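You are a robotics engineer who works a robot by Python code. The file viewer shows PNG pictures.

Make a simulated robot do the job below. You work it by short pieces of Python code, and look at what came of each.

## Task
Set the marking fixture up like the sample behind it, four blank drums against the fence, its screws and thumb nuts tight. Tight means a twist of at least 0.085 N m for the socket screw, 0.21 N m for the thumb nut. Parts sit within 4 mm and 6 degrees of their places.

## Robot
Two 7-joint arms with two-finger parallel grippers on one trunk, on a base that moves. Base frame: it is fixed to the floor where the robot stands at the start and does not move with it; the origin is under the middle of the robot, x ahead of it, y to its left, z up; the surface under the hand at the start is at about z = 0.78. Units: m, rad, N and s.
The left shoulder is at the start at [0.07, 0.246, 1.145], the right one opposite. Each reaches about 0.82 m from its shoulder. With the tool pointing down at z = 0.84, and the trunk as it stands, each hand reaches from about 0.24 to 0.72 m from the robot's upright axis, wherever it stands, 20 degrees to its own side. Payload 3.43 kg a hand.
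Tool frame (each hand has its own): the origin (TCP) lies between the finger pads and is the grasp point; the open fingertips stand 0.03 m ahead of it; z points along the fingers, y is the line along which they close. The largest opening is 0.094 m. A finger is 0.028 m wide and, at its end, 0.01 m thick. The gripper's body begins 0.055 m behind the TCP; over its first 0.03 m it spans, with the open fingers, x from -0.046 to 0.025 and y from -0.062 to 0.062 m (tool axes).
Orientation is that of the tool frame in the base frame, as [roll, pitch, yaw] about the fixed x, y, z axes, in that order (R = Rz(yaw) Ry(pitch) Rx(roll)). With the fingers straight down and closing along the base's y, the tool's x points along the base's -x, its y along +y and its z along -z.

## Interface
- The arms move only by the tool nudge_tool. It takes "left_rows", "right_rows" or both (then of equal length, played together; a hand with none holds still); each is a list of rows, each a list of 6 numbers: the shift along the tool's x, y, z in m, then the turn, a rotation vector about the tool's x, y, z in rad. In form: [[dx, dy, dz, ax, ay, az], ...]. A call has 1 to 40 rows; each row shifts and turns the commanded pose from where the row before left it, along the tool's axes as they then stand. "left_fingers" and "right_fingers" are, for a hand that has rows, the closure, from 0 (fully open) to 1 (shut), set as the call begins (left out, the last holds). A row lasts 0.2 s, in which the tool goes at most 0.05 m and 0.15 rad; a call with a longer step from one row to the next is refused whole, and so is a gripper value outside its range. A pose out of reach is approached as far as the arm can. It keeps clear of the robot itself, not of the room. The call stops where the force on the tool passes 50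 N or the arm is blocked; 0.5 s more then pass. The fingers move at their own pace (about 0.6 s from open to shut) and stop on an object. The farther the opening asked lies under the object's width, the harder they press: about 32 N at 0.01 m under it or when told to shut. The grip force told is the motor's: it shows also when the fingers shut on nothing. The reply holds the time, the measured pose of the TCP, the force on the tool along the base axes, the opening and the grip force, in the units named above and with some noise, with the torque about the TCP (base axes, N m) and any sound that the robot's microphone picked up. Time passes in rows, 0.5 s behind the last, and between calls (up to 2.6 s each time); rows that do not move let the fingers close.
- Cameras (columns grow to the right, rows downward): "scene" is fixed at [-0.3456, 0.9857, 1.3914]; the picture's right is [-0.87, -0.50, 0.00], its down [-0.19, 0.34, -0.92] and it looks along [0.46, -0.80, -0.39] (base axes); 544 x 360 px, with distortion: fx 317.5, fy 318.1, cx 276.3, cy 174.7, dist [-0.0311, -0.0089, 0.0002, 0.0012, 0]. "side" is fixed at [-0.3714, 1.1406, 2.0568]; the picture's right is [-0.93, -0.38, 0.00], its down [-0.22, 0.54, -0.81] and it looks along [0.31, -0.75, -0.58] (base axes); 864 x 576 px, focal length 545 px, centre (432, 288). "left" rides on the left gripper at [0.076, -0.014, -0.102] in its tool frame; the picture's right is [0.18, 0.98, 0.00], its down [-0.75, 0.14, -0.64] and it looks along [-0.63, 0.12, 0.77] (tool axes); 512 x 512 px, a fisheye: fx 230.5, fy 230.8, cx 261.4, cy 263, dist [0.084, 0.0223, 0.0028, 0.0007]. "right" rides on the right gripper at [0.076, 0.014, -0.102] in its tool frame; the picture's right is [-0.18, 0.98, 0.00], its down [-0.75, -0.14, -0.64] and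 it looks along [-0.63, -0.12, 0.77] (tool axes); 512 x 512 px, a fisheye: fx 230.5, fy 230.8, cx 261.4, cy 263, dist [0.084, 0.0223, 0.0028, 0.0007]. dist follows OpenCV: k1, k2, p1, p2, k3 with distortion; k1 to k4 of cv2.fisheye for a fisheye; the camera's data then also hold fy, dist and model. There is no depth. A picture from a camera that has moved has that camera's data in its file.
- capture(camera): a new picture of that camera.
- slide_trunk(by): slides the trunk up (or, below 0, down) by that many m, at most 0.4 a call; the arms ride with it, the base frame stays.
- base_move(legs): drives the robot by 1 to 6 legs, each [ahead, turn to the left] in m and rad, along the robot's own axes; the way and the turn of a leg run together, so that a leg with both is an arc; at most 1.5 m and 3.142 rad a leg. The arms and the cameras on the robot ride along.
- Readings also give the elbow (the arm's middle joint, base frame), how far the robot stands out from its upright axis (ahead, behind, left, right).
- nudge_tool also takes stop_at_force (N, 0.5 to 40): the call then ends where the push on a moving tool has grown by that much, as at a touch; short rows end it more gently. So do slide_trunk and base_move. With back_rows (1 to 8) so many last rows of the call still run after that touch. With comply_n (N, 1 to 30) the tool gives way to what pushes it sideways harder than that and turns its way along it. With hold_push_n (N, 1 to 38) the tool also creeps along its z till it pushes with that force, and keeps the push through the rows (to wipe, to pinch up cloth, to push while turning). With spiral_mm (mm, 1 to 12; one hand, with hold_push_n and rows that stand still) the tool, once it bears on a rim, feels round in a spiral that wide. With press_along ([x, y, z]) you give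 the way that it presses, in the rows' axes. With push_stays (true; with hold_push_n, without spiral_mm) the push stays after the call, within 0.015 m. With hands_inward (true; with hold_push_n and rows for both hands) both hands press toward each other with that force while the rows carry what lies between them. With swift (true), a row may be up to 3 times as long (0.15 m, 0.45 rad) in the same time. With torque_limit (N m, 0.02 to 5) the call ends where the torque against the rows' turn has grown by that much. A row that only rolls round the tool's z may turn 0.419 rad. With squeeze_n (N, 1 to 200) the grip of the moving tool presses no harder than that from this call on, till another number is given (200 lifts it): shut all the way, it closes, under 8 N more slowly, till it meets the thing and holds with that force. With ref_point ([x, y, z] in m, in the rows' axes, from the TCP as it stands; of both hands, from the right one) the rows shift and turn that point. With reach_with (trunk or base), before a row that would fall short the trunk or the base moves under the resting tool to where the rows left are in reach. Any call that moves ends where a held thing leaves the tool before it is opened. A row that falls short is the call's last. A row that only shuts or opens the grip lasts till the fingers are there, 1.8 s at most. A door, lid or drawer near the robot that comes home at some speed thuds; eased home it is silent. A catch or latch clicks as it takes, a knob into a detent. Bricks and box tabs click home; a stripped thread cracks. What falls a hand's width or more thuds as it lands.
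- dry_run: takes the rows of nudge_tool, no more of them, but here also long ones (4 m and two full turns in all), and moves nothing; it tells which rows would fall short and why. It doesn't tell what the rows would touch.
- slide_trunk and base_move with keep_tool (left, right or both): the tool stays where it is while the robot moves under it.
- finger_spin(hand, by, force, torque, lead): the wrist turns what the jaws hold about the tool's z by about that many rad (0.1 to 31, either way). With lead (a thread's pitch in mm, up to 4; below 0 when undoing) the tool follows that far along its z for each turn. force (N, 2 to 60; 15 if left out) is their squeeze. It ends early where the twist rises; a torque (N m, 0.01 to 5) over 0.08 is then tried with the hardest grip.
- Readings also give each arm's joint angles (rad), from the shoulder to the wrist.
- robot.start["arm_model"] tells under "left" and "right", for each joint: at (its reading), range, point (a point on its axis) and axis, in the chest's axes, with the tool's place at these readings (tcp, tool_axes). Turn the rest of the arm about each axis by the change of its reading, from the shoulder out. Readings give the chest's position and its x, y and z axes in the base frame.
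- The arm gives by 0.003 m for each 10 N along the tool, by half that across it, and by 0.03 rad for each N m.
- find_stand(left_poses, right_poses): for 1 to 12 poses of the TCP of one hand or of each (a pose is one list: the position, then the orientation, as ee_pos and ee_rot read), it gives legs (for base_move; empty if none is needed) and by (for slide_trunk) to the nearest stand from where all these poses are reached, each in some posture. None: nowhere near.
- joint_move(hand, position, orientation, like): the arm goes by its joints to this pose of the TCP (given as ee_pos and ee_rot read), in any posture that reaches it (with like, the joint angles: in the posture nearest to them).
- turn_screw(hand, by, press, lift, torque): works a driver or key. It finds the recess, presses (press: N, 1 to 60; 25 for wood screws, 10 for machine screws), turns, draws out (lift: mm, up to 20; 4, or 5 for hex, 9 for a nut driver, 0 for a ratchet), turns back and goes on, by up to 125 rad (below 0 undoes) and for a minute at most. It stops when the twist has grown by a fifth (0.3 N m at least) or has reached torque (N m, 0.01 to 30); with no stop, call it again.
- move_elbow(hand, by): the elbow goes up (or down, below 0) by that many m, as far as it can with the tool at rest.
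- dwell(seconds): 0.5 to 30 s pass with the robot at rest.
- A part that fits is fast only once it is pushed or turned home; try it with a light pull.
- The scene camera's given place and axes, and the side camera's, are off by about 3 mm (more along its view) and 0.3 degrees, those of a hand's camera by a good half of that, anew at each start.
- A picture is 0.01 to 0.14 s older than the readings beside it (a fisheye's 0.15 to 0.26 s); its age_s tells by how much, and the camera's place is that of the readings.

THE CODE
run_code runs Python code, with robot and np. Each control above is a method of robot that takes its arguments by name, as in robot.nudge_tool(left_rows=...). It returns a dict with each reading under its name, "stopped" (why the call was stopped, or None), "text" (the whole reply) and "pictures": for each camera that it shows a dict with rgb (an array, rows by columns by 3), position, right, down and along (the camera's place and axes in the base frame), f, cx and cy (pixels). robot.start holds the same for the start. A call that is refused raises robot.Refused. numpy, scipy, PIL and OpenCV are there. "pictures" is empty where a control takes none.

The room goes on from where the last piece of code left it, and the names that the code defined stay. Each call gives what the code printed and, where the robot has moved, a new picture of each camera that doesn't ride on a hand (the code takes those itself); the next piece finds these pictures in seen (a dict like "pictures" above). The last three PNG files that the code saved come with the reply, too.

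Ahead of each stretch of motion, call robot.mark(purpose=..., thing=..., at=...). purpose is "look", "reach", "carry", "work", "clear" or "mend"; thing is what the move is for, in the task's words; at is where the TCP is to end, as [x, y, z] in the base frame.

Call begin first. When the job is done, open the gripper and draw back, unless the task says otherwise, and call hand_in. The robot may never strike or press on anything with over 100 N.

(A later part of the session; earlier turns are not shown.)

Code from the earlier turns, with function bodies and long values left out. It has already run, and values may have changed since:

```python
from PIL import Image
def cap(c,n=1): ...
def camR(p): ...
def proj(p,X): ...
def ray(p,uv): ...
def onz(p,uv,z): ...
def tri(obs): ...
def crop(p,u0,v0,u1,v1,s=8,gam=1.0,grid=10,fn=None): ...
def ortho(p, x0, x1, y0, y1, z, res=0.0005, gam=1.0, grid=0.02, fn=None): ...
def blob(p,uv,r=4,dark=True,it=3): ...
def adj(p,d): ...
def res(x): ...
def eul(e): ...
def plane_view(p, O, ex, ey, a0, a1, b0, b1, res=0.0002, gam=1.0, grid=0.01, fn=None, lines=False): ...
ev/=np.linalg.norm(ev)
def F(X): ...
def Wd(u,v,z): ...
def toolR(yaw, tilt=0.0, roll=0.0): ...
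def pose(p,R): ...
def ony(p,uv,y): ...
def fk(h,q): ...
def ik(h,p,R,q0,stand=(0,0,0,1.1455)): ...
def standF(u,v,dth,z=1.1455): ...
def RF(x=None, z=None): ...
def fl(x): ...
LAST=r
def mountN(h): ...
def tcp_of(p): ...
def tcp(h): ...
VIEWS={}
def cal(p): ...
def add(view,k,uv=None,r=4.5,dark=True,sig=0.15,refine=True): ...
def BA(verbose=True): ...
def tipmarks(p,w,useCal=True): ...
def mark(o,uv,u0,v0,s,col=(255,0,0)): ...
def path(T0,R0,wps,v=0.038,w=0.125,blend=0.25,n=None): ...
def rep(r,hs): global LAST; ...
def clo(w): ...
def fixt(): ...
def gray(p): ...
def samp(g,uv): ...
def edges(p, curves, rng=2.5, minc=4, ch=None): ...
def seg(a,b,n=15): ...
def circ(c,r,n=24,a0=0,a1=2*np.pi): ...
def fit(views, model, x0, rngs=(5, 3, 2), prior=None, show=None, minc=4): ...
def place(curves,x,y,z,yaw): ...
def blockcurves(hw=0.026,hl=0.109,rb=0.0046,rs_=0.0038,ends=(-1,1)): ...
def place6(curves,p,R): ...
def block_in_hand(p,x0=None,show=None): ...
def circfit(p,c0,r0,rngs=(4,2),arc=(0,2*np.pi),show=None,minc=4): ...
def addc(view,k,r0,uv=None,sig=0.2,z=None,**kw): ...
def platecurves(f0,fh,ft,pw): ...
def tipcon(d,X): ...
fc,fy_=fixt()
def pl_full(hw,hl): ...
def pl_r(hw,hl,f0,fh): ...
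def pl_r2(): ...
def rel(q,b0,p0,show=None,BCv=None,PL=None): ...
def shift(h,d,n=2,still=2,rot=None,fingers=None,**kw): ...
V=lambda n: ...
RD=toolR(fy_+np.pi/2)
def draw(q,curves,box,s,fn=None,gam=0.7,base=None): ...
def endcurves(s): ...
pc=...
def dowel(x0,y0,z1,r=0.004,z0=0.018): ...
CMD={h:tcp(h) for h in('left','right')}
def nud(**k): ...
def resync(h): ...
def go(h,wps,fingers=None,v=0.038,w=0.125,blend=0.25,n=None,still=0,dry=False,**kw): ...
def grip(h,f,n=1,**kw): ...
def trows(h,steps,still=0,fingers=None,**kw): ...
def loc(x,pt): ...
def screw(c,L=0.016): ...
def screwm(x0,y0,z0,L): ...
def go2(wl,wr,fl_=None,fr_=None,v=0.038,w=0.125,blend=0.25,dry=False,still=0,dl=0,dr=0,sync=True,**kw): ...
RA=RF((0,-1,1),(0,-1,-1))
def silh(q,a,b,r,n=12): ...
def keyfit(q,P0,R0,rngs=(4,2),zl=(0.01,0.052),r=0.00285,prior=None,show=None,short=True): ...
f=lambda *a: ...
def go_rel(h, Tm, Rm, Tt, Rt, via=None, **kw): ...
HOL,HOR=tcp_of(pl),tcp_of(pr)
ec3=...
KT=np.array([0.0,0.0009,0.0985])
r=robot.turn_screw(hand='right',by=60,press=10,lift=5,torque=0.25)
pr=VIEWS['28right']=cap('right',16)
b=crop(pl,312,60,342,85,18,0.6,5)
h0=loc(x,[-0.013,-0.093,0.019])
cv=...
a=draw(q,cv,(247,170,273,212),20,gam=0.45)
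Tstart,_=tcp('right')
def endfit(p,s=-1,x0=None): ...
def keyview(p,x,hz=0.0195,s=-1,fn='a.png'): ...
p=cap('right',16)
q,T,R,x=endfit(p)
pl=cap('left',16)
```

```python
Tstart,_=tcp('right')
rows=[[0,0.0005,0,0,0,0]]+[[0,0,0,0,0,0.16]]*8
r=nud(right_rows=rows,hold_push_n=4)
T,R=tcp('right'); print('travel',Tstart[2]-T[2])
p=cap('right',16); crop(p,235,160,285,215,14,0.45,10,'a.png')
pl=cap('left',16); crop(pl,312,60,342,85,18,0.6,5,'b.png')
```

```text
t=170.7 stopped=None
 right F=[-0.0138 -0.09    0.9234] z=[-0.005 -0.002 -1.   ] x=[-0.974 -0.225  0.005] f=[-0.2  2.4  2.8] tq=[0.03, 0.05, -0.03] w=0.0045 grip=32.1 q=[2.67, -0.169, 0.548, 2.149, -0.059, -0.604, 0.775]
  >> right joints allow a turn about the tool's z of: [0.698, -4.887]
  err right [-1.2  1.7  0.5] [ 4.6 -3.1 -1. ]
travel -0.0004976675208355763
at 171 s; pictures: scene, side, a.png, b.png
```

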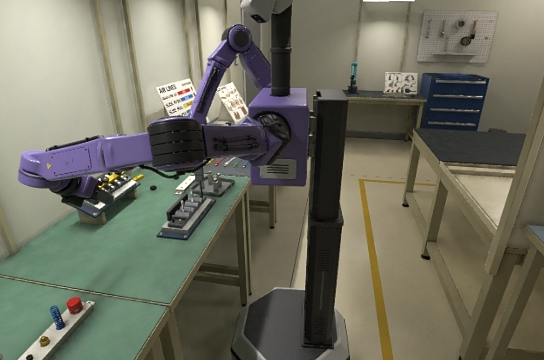

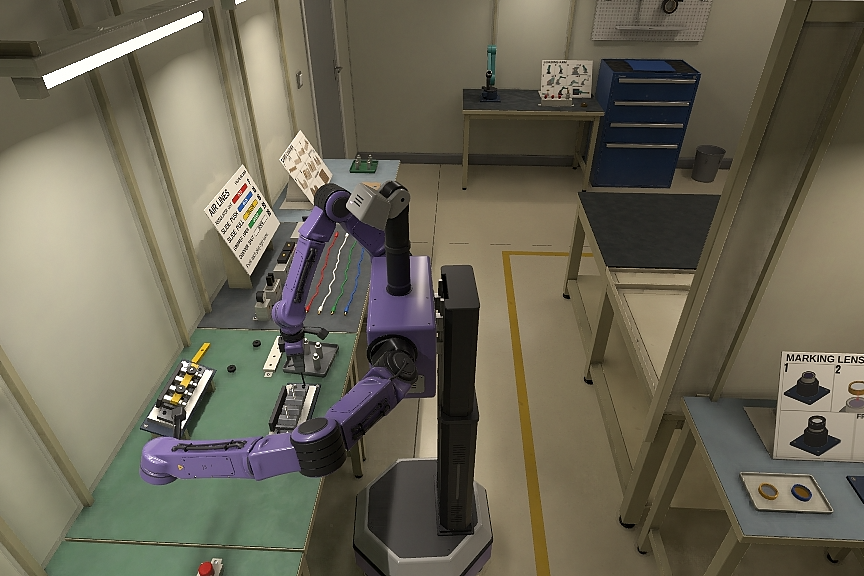

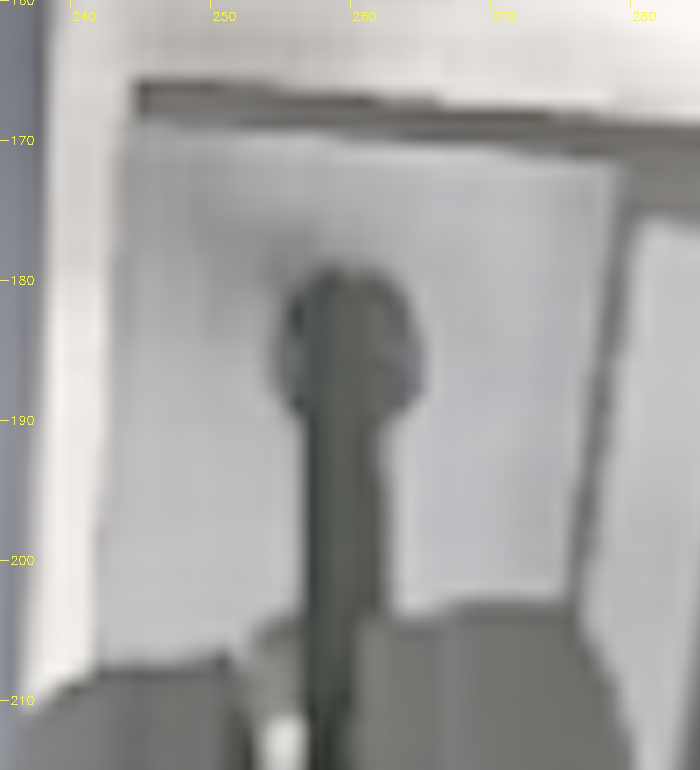

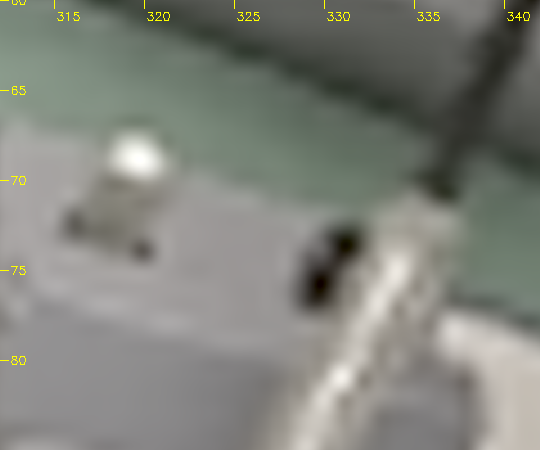

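```python
pr=p; q=cal(pl); T,R=tcp_of(pr)
a=crop(pl,310,10,380,90,12,0.6,5)
cv=place6([seg([0,0.0012,0.0],[0,0.0012,0.0985],25),seg([0,0.0012,0.0065],[-0.033,0.0012,0.0065],8),circ((0,0,0.03),0.014)],T,R)
a=draw(q,cv,(310,10,380,90),12,base=a); Image.fromarray(a).save('a.png')
plane_view(q,T+R@[0,0.0012,0],R[:,0],R[:,2],-0.05,0.04,-0.02,0.125,0.00015,0.6,lines=True,grid=0.01,fn='b.png')
sd=cap('side',10); crop(sd,275,325,335,405,12,0.6,10,'c.png')
```

```text
at 171 s; pictures: a.png, b.png, c.png
```

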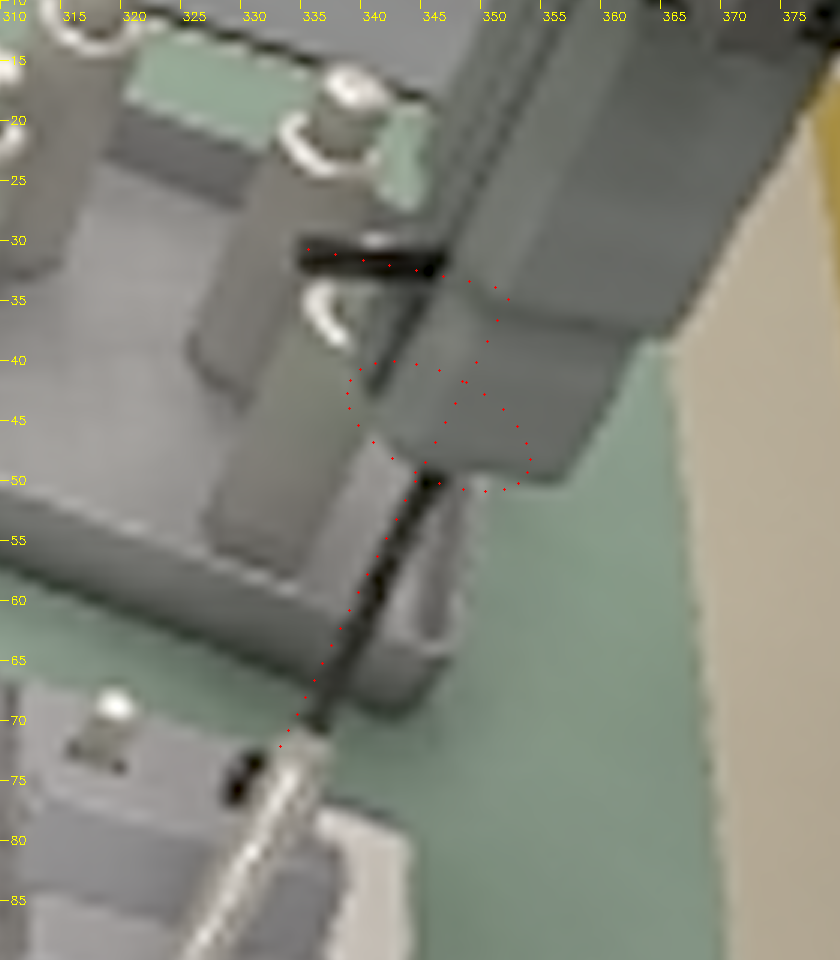

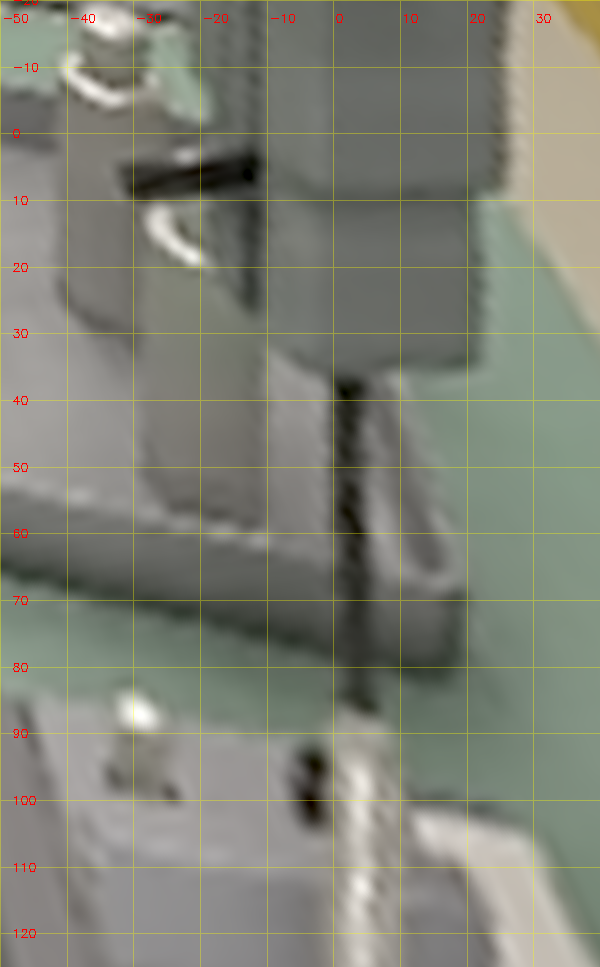

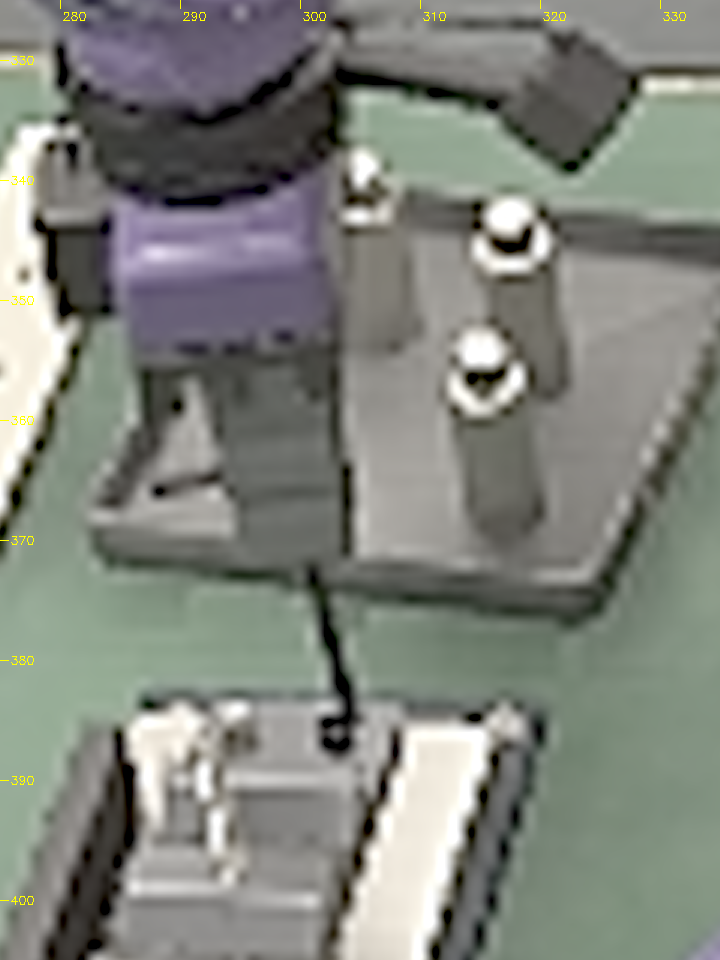

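```python
resync('right'); T,R=CMD['right']
TB2=HOR[0]-0.010*HOR[1][:,2]
robot.mark(purpose='mend',thing='hex key',at=fl(TB2))
wr=[(T+[0,0,0.05],R),(TB2,HOR[1])]
wl=[(HOL[0]-0.10*HOL[1][:,2]+0.03*ev,HOL[1]),(HOL[0]-0.03*HOL[1][:,2],HOL[1])]
go2(wl,wr,dry=True,dl=2)
go2(wl,wr,still=4,dl=2)
pl=VIEWS['29left']=cap('left',12); pr=VIEWS['29right']=cap('right',12); TR,RR=tcp_of(pr); TL,RL=tcp_of(pl)
plane_view(cal(pl),TR+RR@[0,0.0016,0],RR[:,0],RR[:,2],-0.04,0.03,-0.005,0.11,0.00012,0.7,lines=True,grid=0.005,fn='a.png')
crop(pr,200,130,340,280,6,0.7,10,'b.png')
print('tip in L',RL.T@(TR+RR@[0.004,0.0012,0.0985]-TL))
```

```text
13 every row is in reach
t=174.1 stopped=None
 left F=[0.0705 0.0117 0.9818] z=[-0.001 -0.705 -0.71 ] x=[ 0.    -0.71   0.705] f=[ 0.2 -0.5 -0.6] tq=[0.02, 0.01, 0.01] w=0.0304 grip=0.1 q=[2.133, 0.681, 0.826, 1.925, -0.223, -0.719, 2.075]
 right F=[ 0.067  -0.0916  1.005 ] z=[ 0.012  0.71  -0.704] x=[-1.     0.016 -0.001] f=[ 0.4 -0.4 -0.6] tq=[-0.02, 0.01, 0.02] w=0.0045 grip=32.0 q=[2.454, 0.66, 0.543, 2.11, 0.014, -0.497, 0.372]
  >> left joints allow a turn about the tool's z of: [5.934, -1.745]
  >> right joints allow a turn about the tool's z of: [3.491, -4.363]
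  err left [ 1. -1. -3.] [-0.6 -1.   1.4]
  err right [-1.4 -2.4 -0.9] [-5.2 -2.6  5. ]
tip in L [-0.00881951  0.00619786  0.05498795]
at 174 s; pictures: scene, side, a.png, b.png
```

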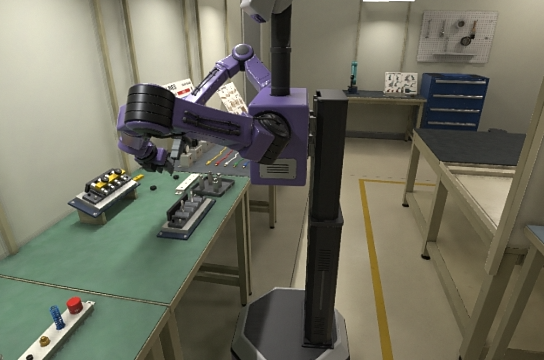

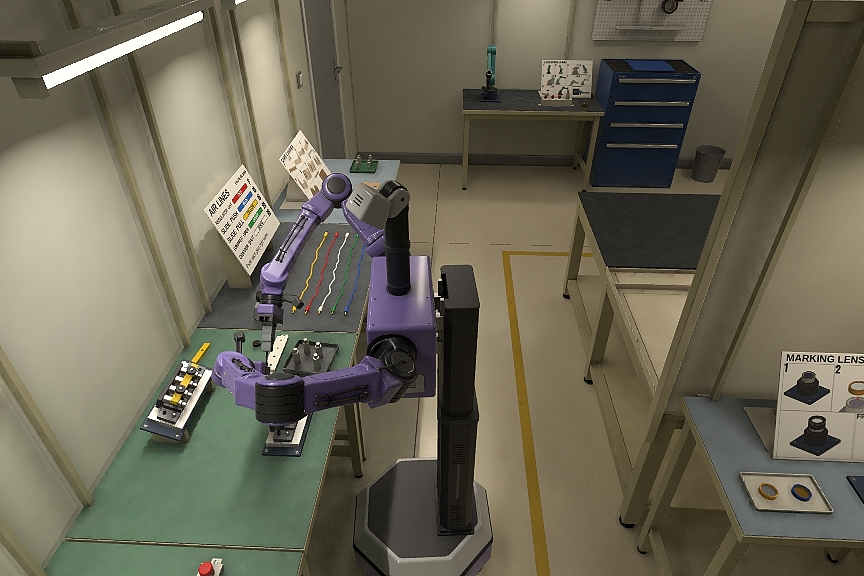

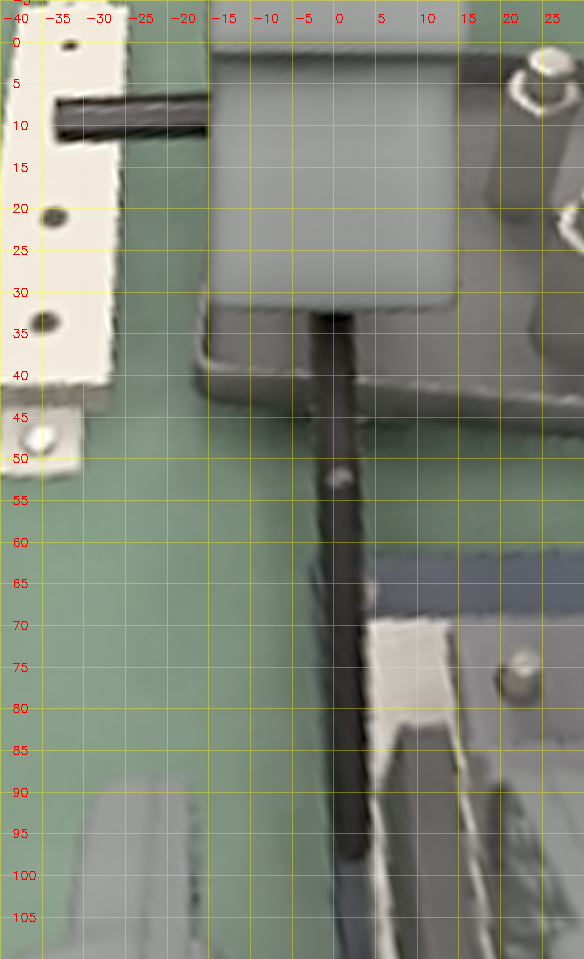

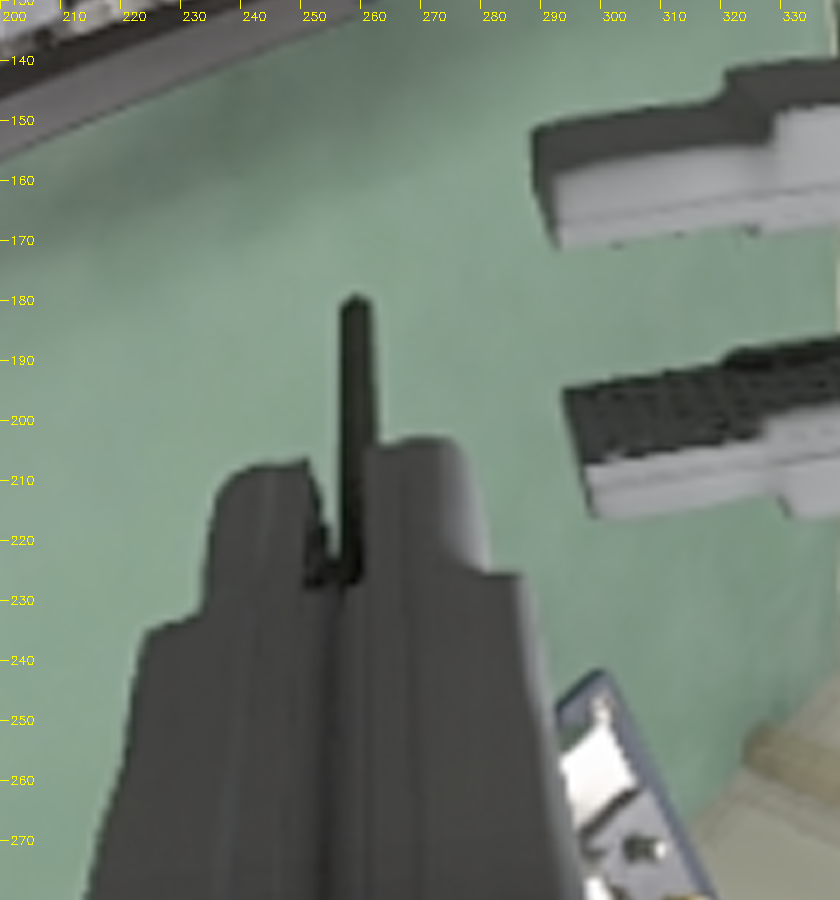

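```python
trows('left',[((0.002,-0.0012,0.030),4)])
grip('left',1.0,2); print(LAST['right_ft_force'])
grip('right',clo(0.016),1)
trows('right',[((0,0,0.027),3)],still=4)
pl=VIEWS['30left']=cap('left',12); pr=VIEWS['30right']=cap('right',12); TR,RR=tcp_of(pr); TL,RL=tcp_of(pl)
plane_view(cal(pl),TR+RR@[0,0.0016,0],RR[:,0],RR[:,2],-0.04,0.03,-0.035,0.08,0.00012,0.7,lines=True,grid=0.005,fn='a.png')
crop(pr,200,150,340,300,6,0.7,10,'b.png')
print('key axis in R',RR.T@(TL+RL@[0,0.0019,0.025]-TR),RR.T@(-RL[:,0]))
```

```text
t=175.5 stopped=None
 left F=[ 0.0713 -0.0103  0.9629] z=[-0.001 -0.705 -0.71 ] x=[ 0.    -0.71   0.705] f=[ 0.  -0.5  0.4] tq=[0.0, 0.0, 0.02] w=0.0304 grip=0.0 q=[2.077, 0.609, 0.836, 1.902, -0.234, -0.639, 2.049]
  >> left joints allow a turn about the tool's z of: [5.934, -1.745]
  err left [ 0.3 -0.  -0.8] [-0.1 -0.7  1.4]
t=176.3 stopped=None
 left F=[ 0.0711 -0.009   0.9613] z=[-0.002 -0.705 -0.709] x=[-0.001 -0.709  0.705] f=[-3.4  0.1 -0.3] tq=[-0.02, 0.05, -0.06] w=0.0045 grip=31.7 q=[2.077, 0.609, 0.834, 1.902, -0.234, -0.641, 2.049]
  >> left joints allow a turn about the tool's z of: [5.934, -1.745]
  err left [-0.   1.3 -2.1] [-1.  -0.2  2.1]
[1.9, 0.9, -0.2]
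t=176.9 stopped=None
 right F=[ 0.0675 -0.0926  1.0029] z=[ 0.006  0.708 -0.707] x=[-1.     0.014  0.005] f=[0.3 0.1 0.1] tq=[-0.01, -0.01, -0.04] w=0.0163 grip=0.1 q=[2.454, 0.658, 0.543, 2.107, 0.016, -0.504, 0.375]
  >> right joints allow a turn about the tool's z of: [3.491, -4.363]
  err right [-0.3 -2.4 -2.7] [-0.3  3.8  5.9]
t=178.4 stopped=None
 right F=[ 0.0696 -0.0717  0.9849] z=[ 0.006  0.708 -0.707] x=[-1.     0.013  0.004] f=[ 0.1 -0.1 -0.3] tq=[0.0, 0.0, -0.01] w=0.0163 grip=0.1 q=[2.367, 0.6, 0.588, 2.079, 0.012, -0.431, 0.347]
  >> right joints allow a turn about the tool's z of: [3.491, -4.363]
  err right [ 1.6  0.4 -0.5] [-0.1  2.8  4.2]
key axis in R [0.00087255 0.00254856 0.0603964 ] [0.00601398 0.0029251  0.99997764]
at 178 s; pictures: scene, side, a.png, b.png
```

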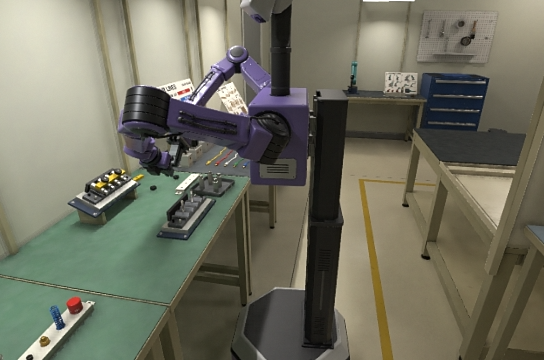

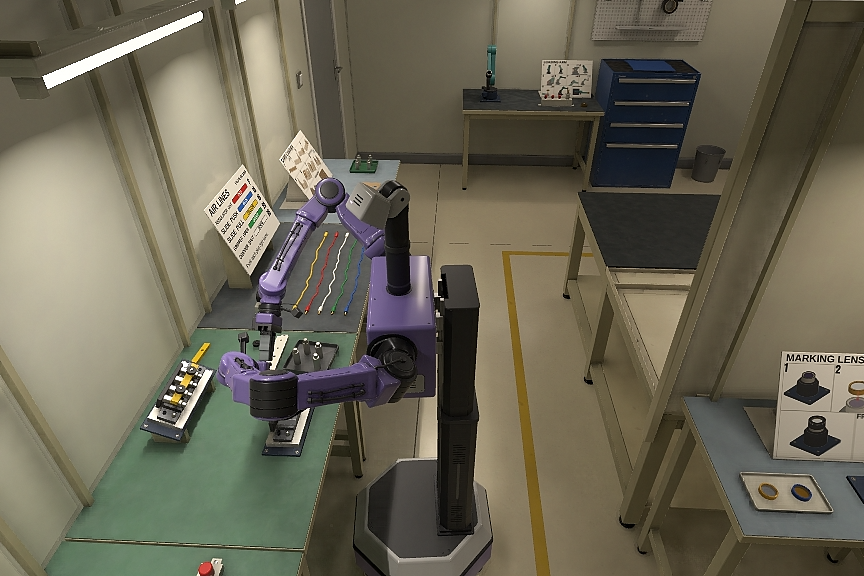

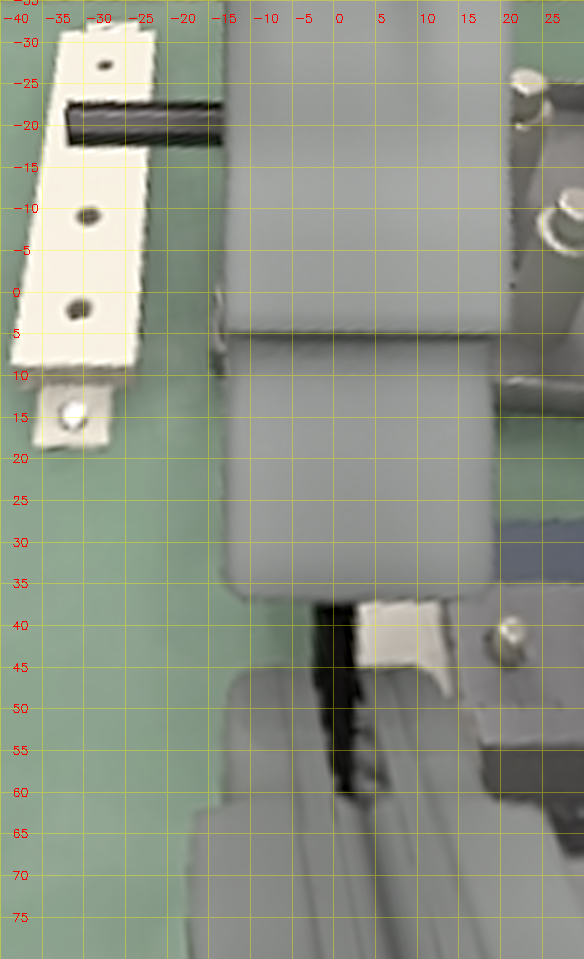

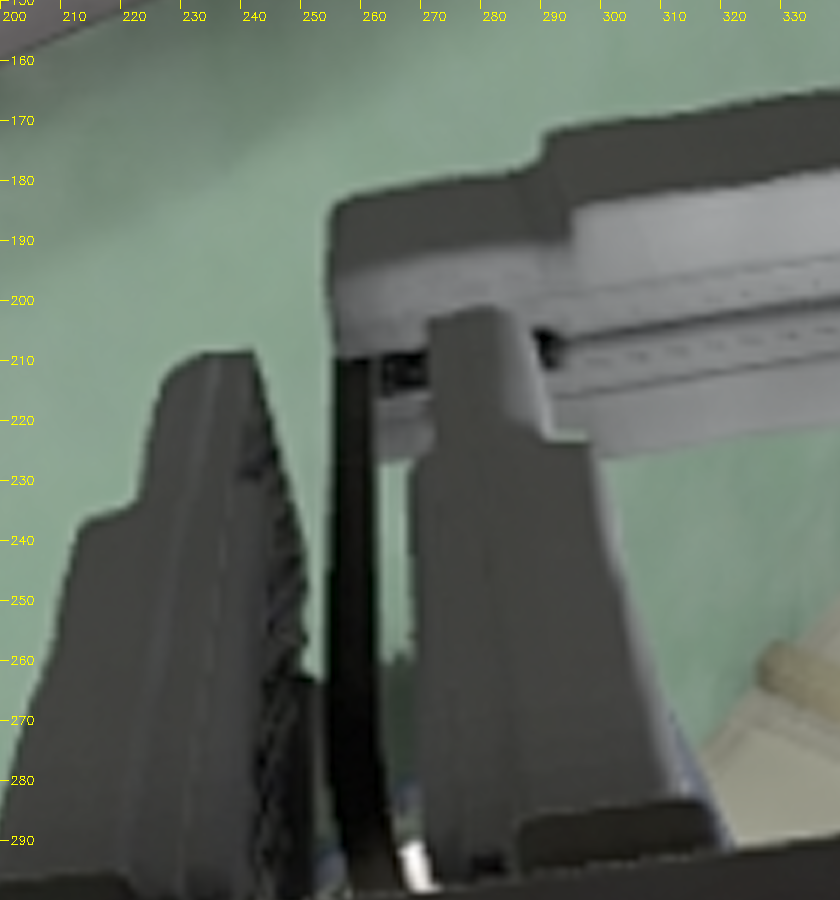

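```python
trows('right',[((0,-0.0005,0),1)],still=1,fingers=1.0); print(LAST['left_ft_force'],LAST['left_torque'])
pl=VIEWS['31left']=cap('left',8); pr=VIEWS['31right']=cap('right',8); HOL,HOR=tcp_of(pl),tcp_of(pr)
```

```text
t=179.2 stopped=None
 right F=[ 0.0687 -0.0717  0.9846] z=[ 0.007  0.708 -0.706] x=[-1.     0.012  0.003] f=[-0.7  1.8  1.1] tq=[0.0, 0.0, -0.01] w=0.0081 grip=32.0 q=[2.365, 0.602, 0.588, 2.077, 0.012, -0.433, 0.346]
  >> right joints allow a turn about the tool's z of: [3.491, -4.363]
  err right [ 0.1  0.6 -0.2] [-0.3  2.   1.3]
[1.7, -1.0, 0.6] [0.03, 0.02, 0.02]
at 179 s; pictures: scene, side
```

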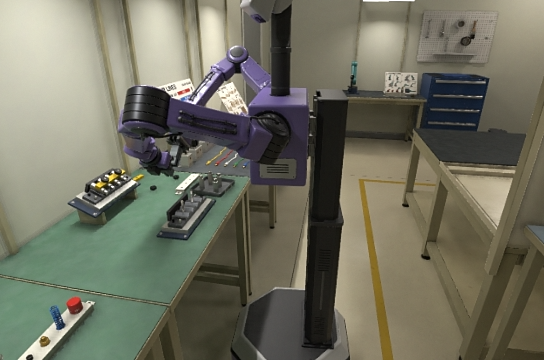

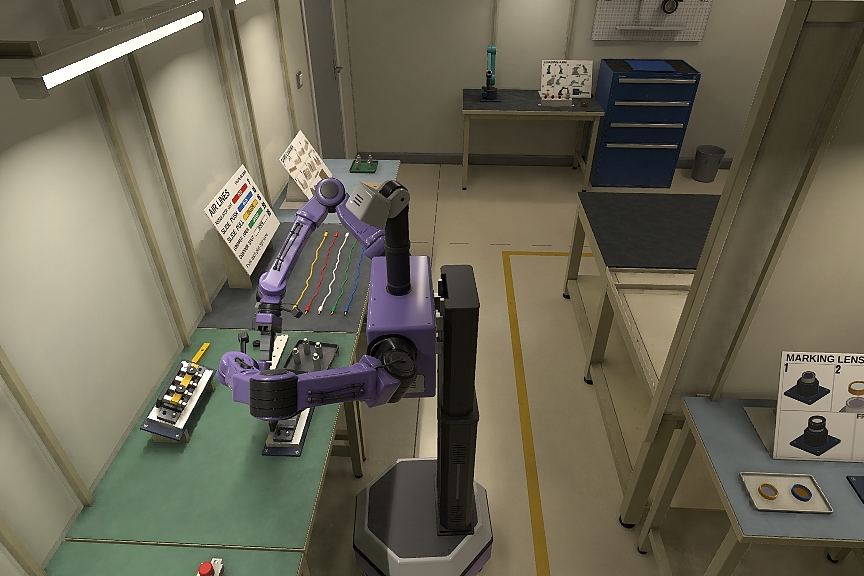

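```python
grip('right',clo(0.016),1)
trows('right',[((0,0,-0.0265),3)],still=4)
pl=VIEWS['32left']=cap('left',12); pr=VIEWS['32right']=cap('right',12); TR,RR=tcp_of(pr); TL,RL=tcp_of(pl)
plane_view(cal(pl),TR+RR@[0,0.0016,0],RR[:,0],RR[:,2],-0.04,0.03,-0.01,0.10,0.00012,0.7,lines=True,grid=0.005,fn='a.png')
crop(pr,200,150,340,300,6,0.7,10,'b.png')
print('key axis in R',RR.T@(TL+RL@[0,0.0019,0.025]-TR),RR.T@(-RL[:,0]))
```

```text
t=179.8 stopped=None
 right F=[ 0.0689 -0.0717  0.9845] z=[ 0.007  0.708 -0.707] x=[-1.     0.012  0.003] f=[ 0.1 -0.3 -0.4] tq=[0.01, -0.04, -0.02] w=0.0161 grip=0.1 q=[2.365, 0.602, 0.588, 2.077, 0.012, -0.435, 0.346]
  >> right joints allow a turn about the tool's z of: [3.491, -4.363]
  err right [ 0.3  0.6 -0.3] [-0.   2.   1.5]
t=181.3 stopped=None
 right F=[ 0.0674 -0.0921  1.0036] z=[ 0.007  0.707 -0.707] x=[-1.     0.012  0.002] f=[-0.  -1.3 -0.3] tq=[0.0, -0.02, -0.04] w=0.0161 grip=0.2 q=[2.452, 0.658, 0.541, 2.105, 0.019, -0.506, 0.372]
  >> right joints allow a turn about the tool's z of: [3.491, -4.363]
  err right [-1.1 -1.4  0.2] [1.  1.2 0.5]
key axis in R [-0.00108941  0.00397024  0.08818254] [0.00661955 0.00402938 0.99996997]
at 181 s; pictures: scene, side, a.png, b.png
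```

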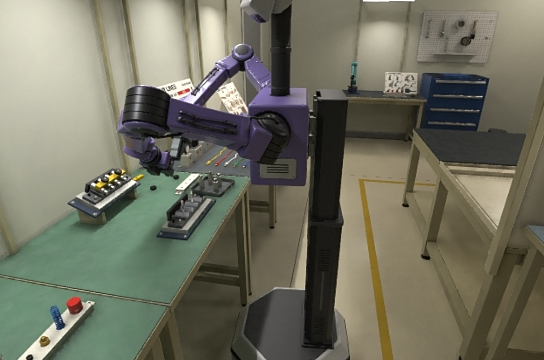

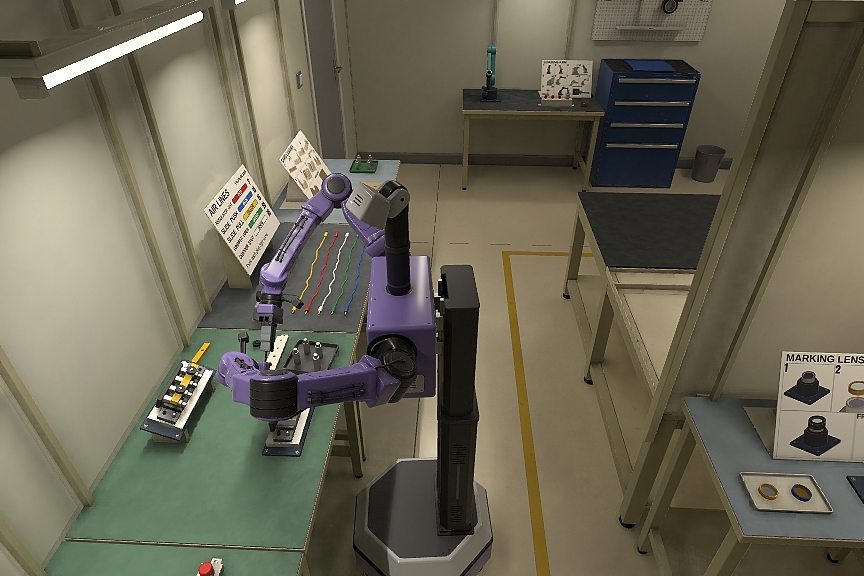

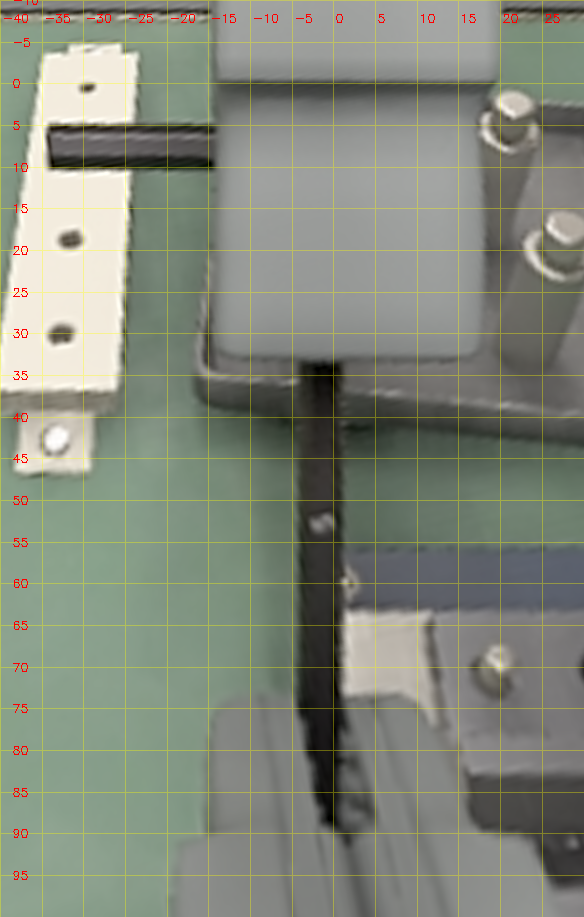

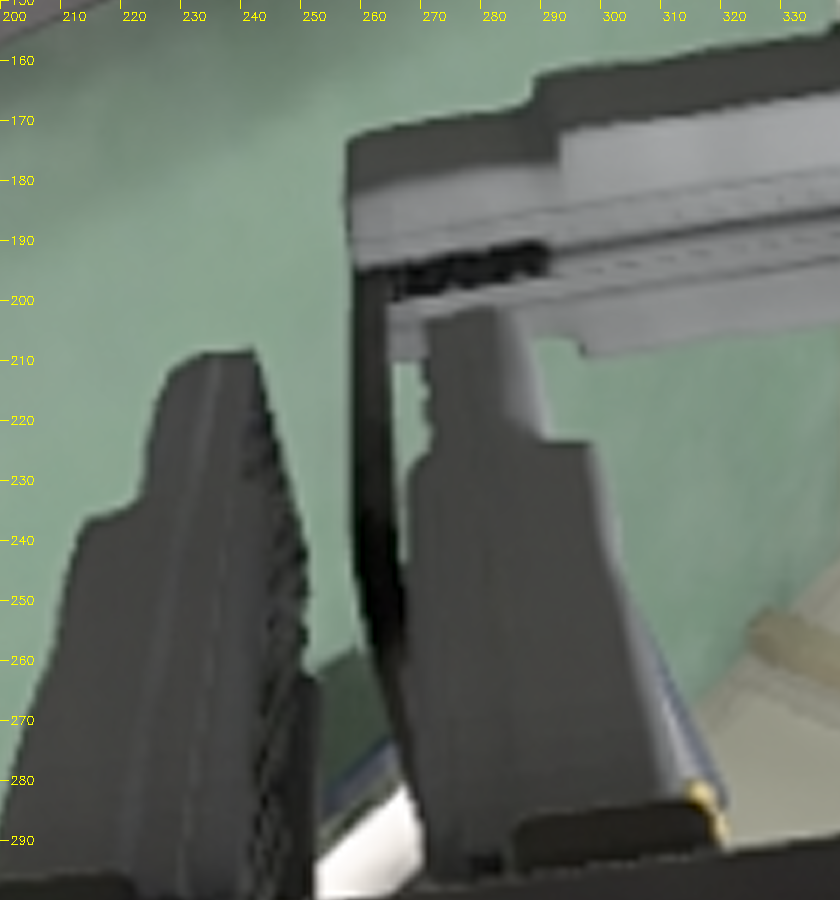

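```python
trows('right',[((-0.0005,0.0011,0.0015),1)],still=0)
grip('right',1.0,2); print(LAST['left_ft_force'],LAST['left_torque'])
pl=VIEWS['33left']=cap('left',8); pr=VIEWS['33right']=cap('right',8); HOL,HOR=tcp_of(pl),tcp_of(pr)
grip('left',clo(0.03),2)
pl=cap('left',12); pr=cap('right',12); TR,RR=tcp_of(pr)
plane_view(cal(pl),TR+RR@[0,0.0016,0],RR[:,0],RR[:,2],-0.04,0.03,-0.01,0.11,0.00012,0.7,lines=True,grid=0.005,fn='a.png')
crop(pr,240,170,280,230,14,0.6,10,'b.png')
```

```text
t=181.9 stopped=None
 right F=[ 0.0691 -0.0896  1.0024] z=[ 0.006  0.707 -0.708] x=[-1.     0.012  0.003] f=[-0.2 -0.  -0.2] tq=[-0.02, 0.0, 0.01] w=0.0161 grip=0.1 q=[2.443, 0.651, 0.548, 2.1, 0.021, -0.503, 0.37]
  >> right joints allow a turn about the tool's z of: [3.491, -4.363]
  err right [ 0.5 -0.1 -0.8] [1.1 1.8 0.9]
t=182.8 stopped=None
 right F=[ 0.0691 -0.0895  1.0027] z=[ 0.005  0.707 -0.708] x=[-1.     0.011  0.004] f=[-0.7  0.4  0. ] tq=[0.02, 0.02, 0.05] w=0.0076 grip=31.8 q=[2.443, 0.649, 0.548, 2.098, 0.023, -0.503, 0.37]
  >> right joints allow a turn about the tool's z of: [3.491, -4.363]
  err right [ 0.3  0.1 -0.2] [0.9 2.2 0.7]
[0.4, 0.3, 0.8] [-0.01, 0.01, 0.03]
t=183.5 stopped=None
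 left F=[ 0.0712 -0.0093  0.9617] z=[ 0.    -0.706 -0.709] x=[ 0.    -0.709  0.706] f=[0.5 0.  0.4] tq=[-0.02, 0.01, 0.01] w=0.0304 grip=0.0 q=[2.075, 0.609, 0.836, 1.901, -0.234, -0.639, 2.047]
  >> left joints allow a turn about the tool's z of: [5.934, -1.745]
  err left [ 0.1  0.9 -1.7] [0.6 0.7 1. ]
at 184 s; pictures: scene, side, a.png, b.png
```

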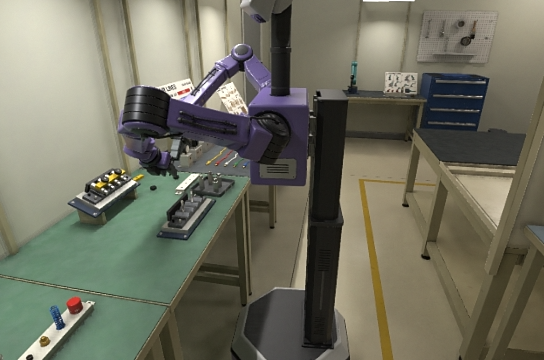

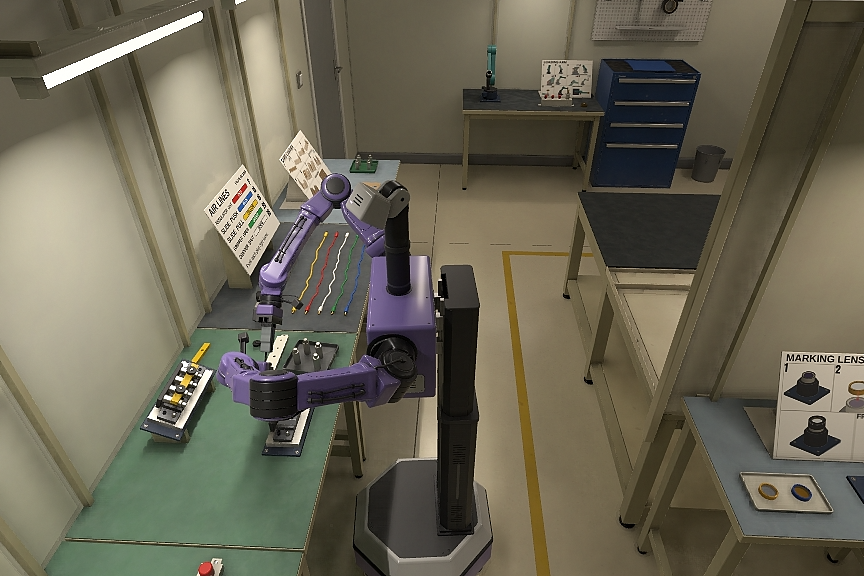

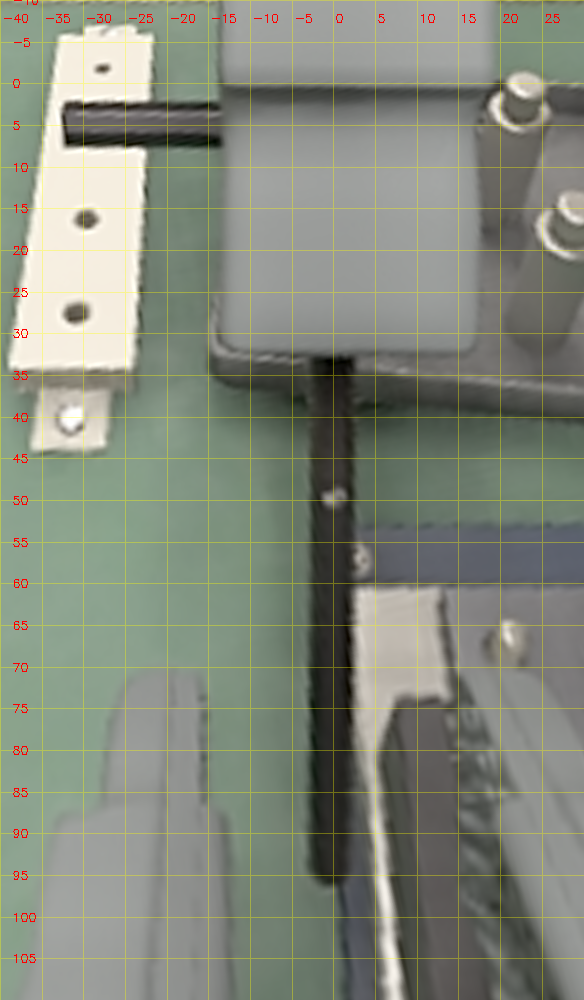

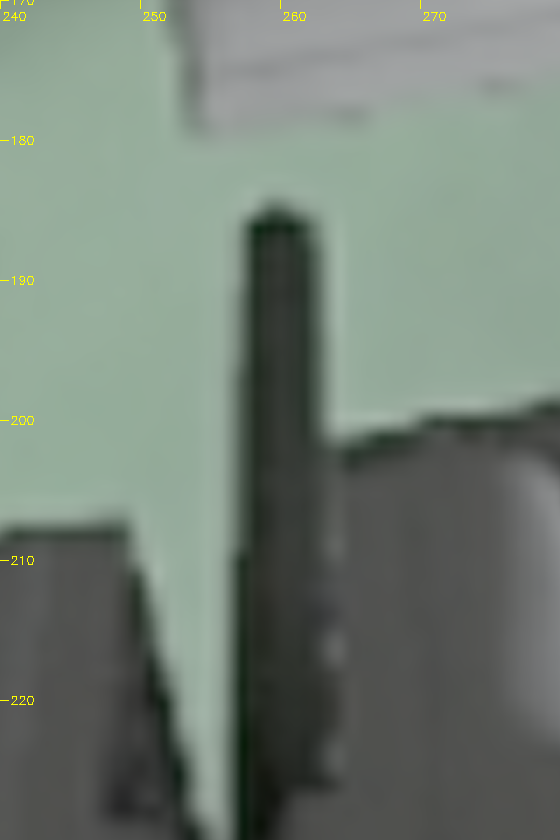

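```python
grip('left',1.0,2)
grip('right',clo(0.014),1)
trows('right',[((-0.0005,0,-0.0022),1)],still=0)
grip('right',1.0,2); print(LAST['left_ft_force'],LAST['left_torque'])
pl=VIEWS['33left']=cap('left',8); pr=VIEWS['33right']=cap('right',8); HOL,HOR=tcp_of(pl),tcp_of(pr); TR,RR=HOR
plane_view(cal(pl),TR+RR@[0,0.0016,0],RR[:,0],RR[:,2],-0.04,0.03,-0.01,0.11,0.00012,0.7,lines=True,grid=0.005,fn='a.png')
```

```text
t=184.3 stopped=None
 left F=[ 0.0714 -0.0094  0.9623] z=[-0.    -0.704 -0.71 ] x=[-0.    -0.71   0.704] f=[ 0.1 -0.   1.2] tq=[0.09, 0.03, -0.03] w=0.0041 grip=32.2 q=[2.077, 0.607, 0.834, 1.901, -0.234, -0.641, 2.049]
  >> left joints allow a turn about the tool's z of: [5.934, -1.745]
  err left [ 0.2  0.5 -0.4] [ 0.1 -1.1  1.1]
t=184.9 stopped=None
 right F=[ 0.0696 -0.0896  1.0027] z=[ 0.006  0.707 -0.707] x=[-1.     0.012  0.003] f=[ 0.8 -0.2  0. ] tq=[0.0, 0.0, 0.0] w=0.0137 grip=0.1 q=[2.443, 0.651, 0.548, 2.098, 0.023, -0.503, 0.37]
  >> right joints allow a turn about the tool's z of: [3.491, -4.363]
  err right [ 0.6 -0.1 -0.1] [0.3 1.  0.6]
t=185.5 stopped=None
 right F=[ 0.0688 -0.0909  1.0037] z=[ 0.006  0.708 -0.706] x=[-1.     0.012  0.003] f=[ 0.3 -0.2 -0.2] tq=[-0.04, -0.04, 0.03] w=0.0137 grip=0.0 q=[2.45, 0.653, 0.546, 2.098, 0.023, -0.51, 0.374]
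  >> right joints allow a turn about the tool's z of: [3.491, -4.363]
  err right [-0.8  0.2 -0.7] [-1.5  0.8  0.2]
t=186.2 stopped=None
 right F=[ 0.0691 -0.0913  1.004 ] z=[ 0.006  0.708 -0.706] x=[-1.     0.011  0.003] f=[ 0.3 -0.6  0.7] tq=[-0.04, -0.02, 0.01] w=0.0043 grip=32.3 q=[2.45, 0.653, 0.545, 2.096, 0.024, -0.513, 0.374]
  >> right joints allow a turn about the tool's z of: [3.491, -4.363]
  err right [-0.2 -0.3 -0. ] [-0.7  0.9 -0.1]
[0.0, 0.5, -0.2] [0.06, 0.03, 0.03]
at 186 s; pictures: scene, side, a.png
```

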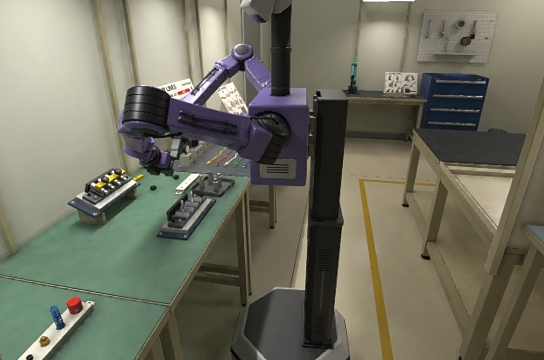

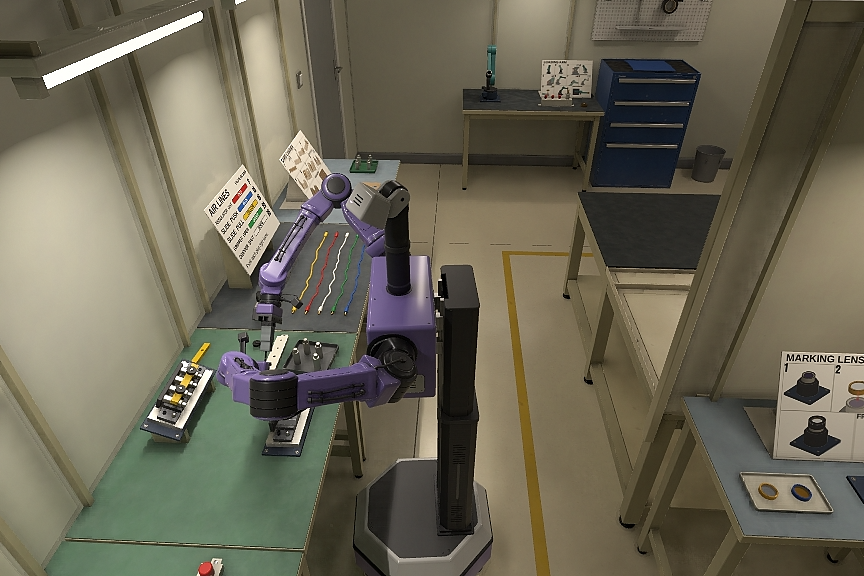

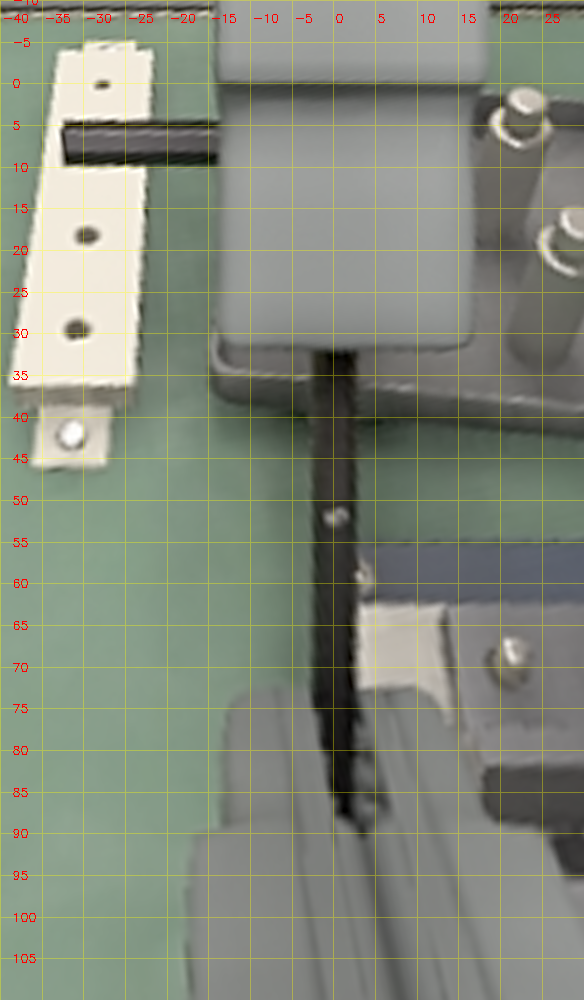

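```python
grip('left',clo(0.03),1)
KT=np.array([0.0003,0.0010,0.0992])
T,R=CMD['left']
wl=[(T-0.06*R[:,2],R),(Wd(0.14,0.27,1.0),RA)]
HEADR=Wd(-0.0142,-0.0914,0.8238)
tg=HEADR+[0,0,0.008]-RD@KT
wr=[(tg+[0,0,0.04],RD),(tg,RD)]
robot.mark(purpose='carry',thing='hex key',at=fl(tg))
go2(wl,wr,dr=3,still=4)
pr=VIEWS['34right']=cap('right',16); pl=VIEWS['34left']=cap('left',16)
q,T,R,x=endfit(pr); keyview(pr,x)
c=proj(cal(pl),HEADR); crop(pl,int(c[0])-25,int(c[1])-40,int(c[0])+35,int(c[1])+15,14,0.6,5,'b.png')
for a in (2.1,2.6): print(a,robot.dry_run(right_rows=[[0,0,0,0,0,a/8]]*8)['text'])
print(robot.dry_run(right_rows=[[0,0,0,0,0,2.1/8]]*8+[[0,0,0,0,0,-5.236/13]]*13+[[0,0,0,0,0,5.236/15]]*15)['text'])
```

```text
t=186.8 stopped=None
 left F=[ 0.0712 -0.0094  0.9627] z=[-0.002 -0.705 -0.709] x=[ 0.004 -0.709  0.705] f=[ 0.8  0.1 -0.1] tq=[0.01, -0.03, 0.0] w=0.0304 grip=0.1 q=[2.079, 0.607, 0.833, 1.904, -0.234, -0.639, 2.051]
  >> left joints allow a turn about the tool's z of: [5.934, -1.745]
  err left [-0.1  0.3  0.2] [-1.2 -0.2 -2.9]
t=191.9 stopped=None
 left F=[0.1396 0.2699 0.9995] z=[-0.001 -0.705 -0.709] x=[ 0.003 -0.709  0.705] f=[-0.3  0.1  0.1] tq=[-0.04, 0.01, -0.02] w=0.0304 grip=0.1 q=[2.08, 0.946, 0.761, 1.358, 0.068, -1.51, 1.895]
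 right F=[-0.0127 -0.0912  0.9307] z=[ 0.001 -0.001 -1.   ] x=[ 0.    -1.     0.001] f=[-0.1  0.1  0.7] tq=[-0.01, -0.05, -0.01] w=0.0043 grip=31.6 q=[2.487, 0.129, 0.695, 2.152, -0.611, -0.81, -0.038]
  >> left joints allow a turn about the tool's z of: [5.585, -1.571]
  >> right joints allow a turn about the tool's z of: [2.269, -3.665]
  err left [-0.4 -0.1 -0.5] [-0.5 -3.3 -2.5]
  err right [ 0.5 -0.1 -0.3] [0.9 1.2 0.5]
fit rms px 0.29 n 105
plate [-0.0009  0.002   0.8035] head in tool [-0.0004  0.0016  0.1077]
2.1 every row is in reach
2.6 every row is in reach
every row is in reach
at 192 s; pictures: scene, side, a.png, b.png
```

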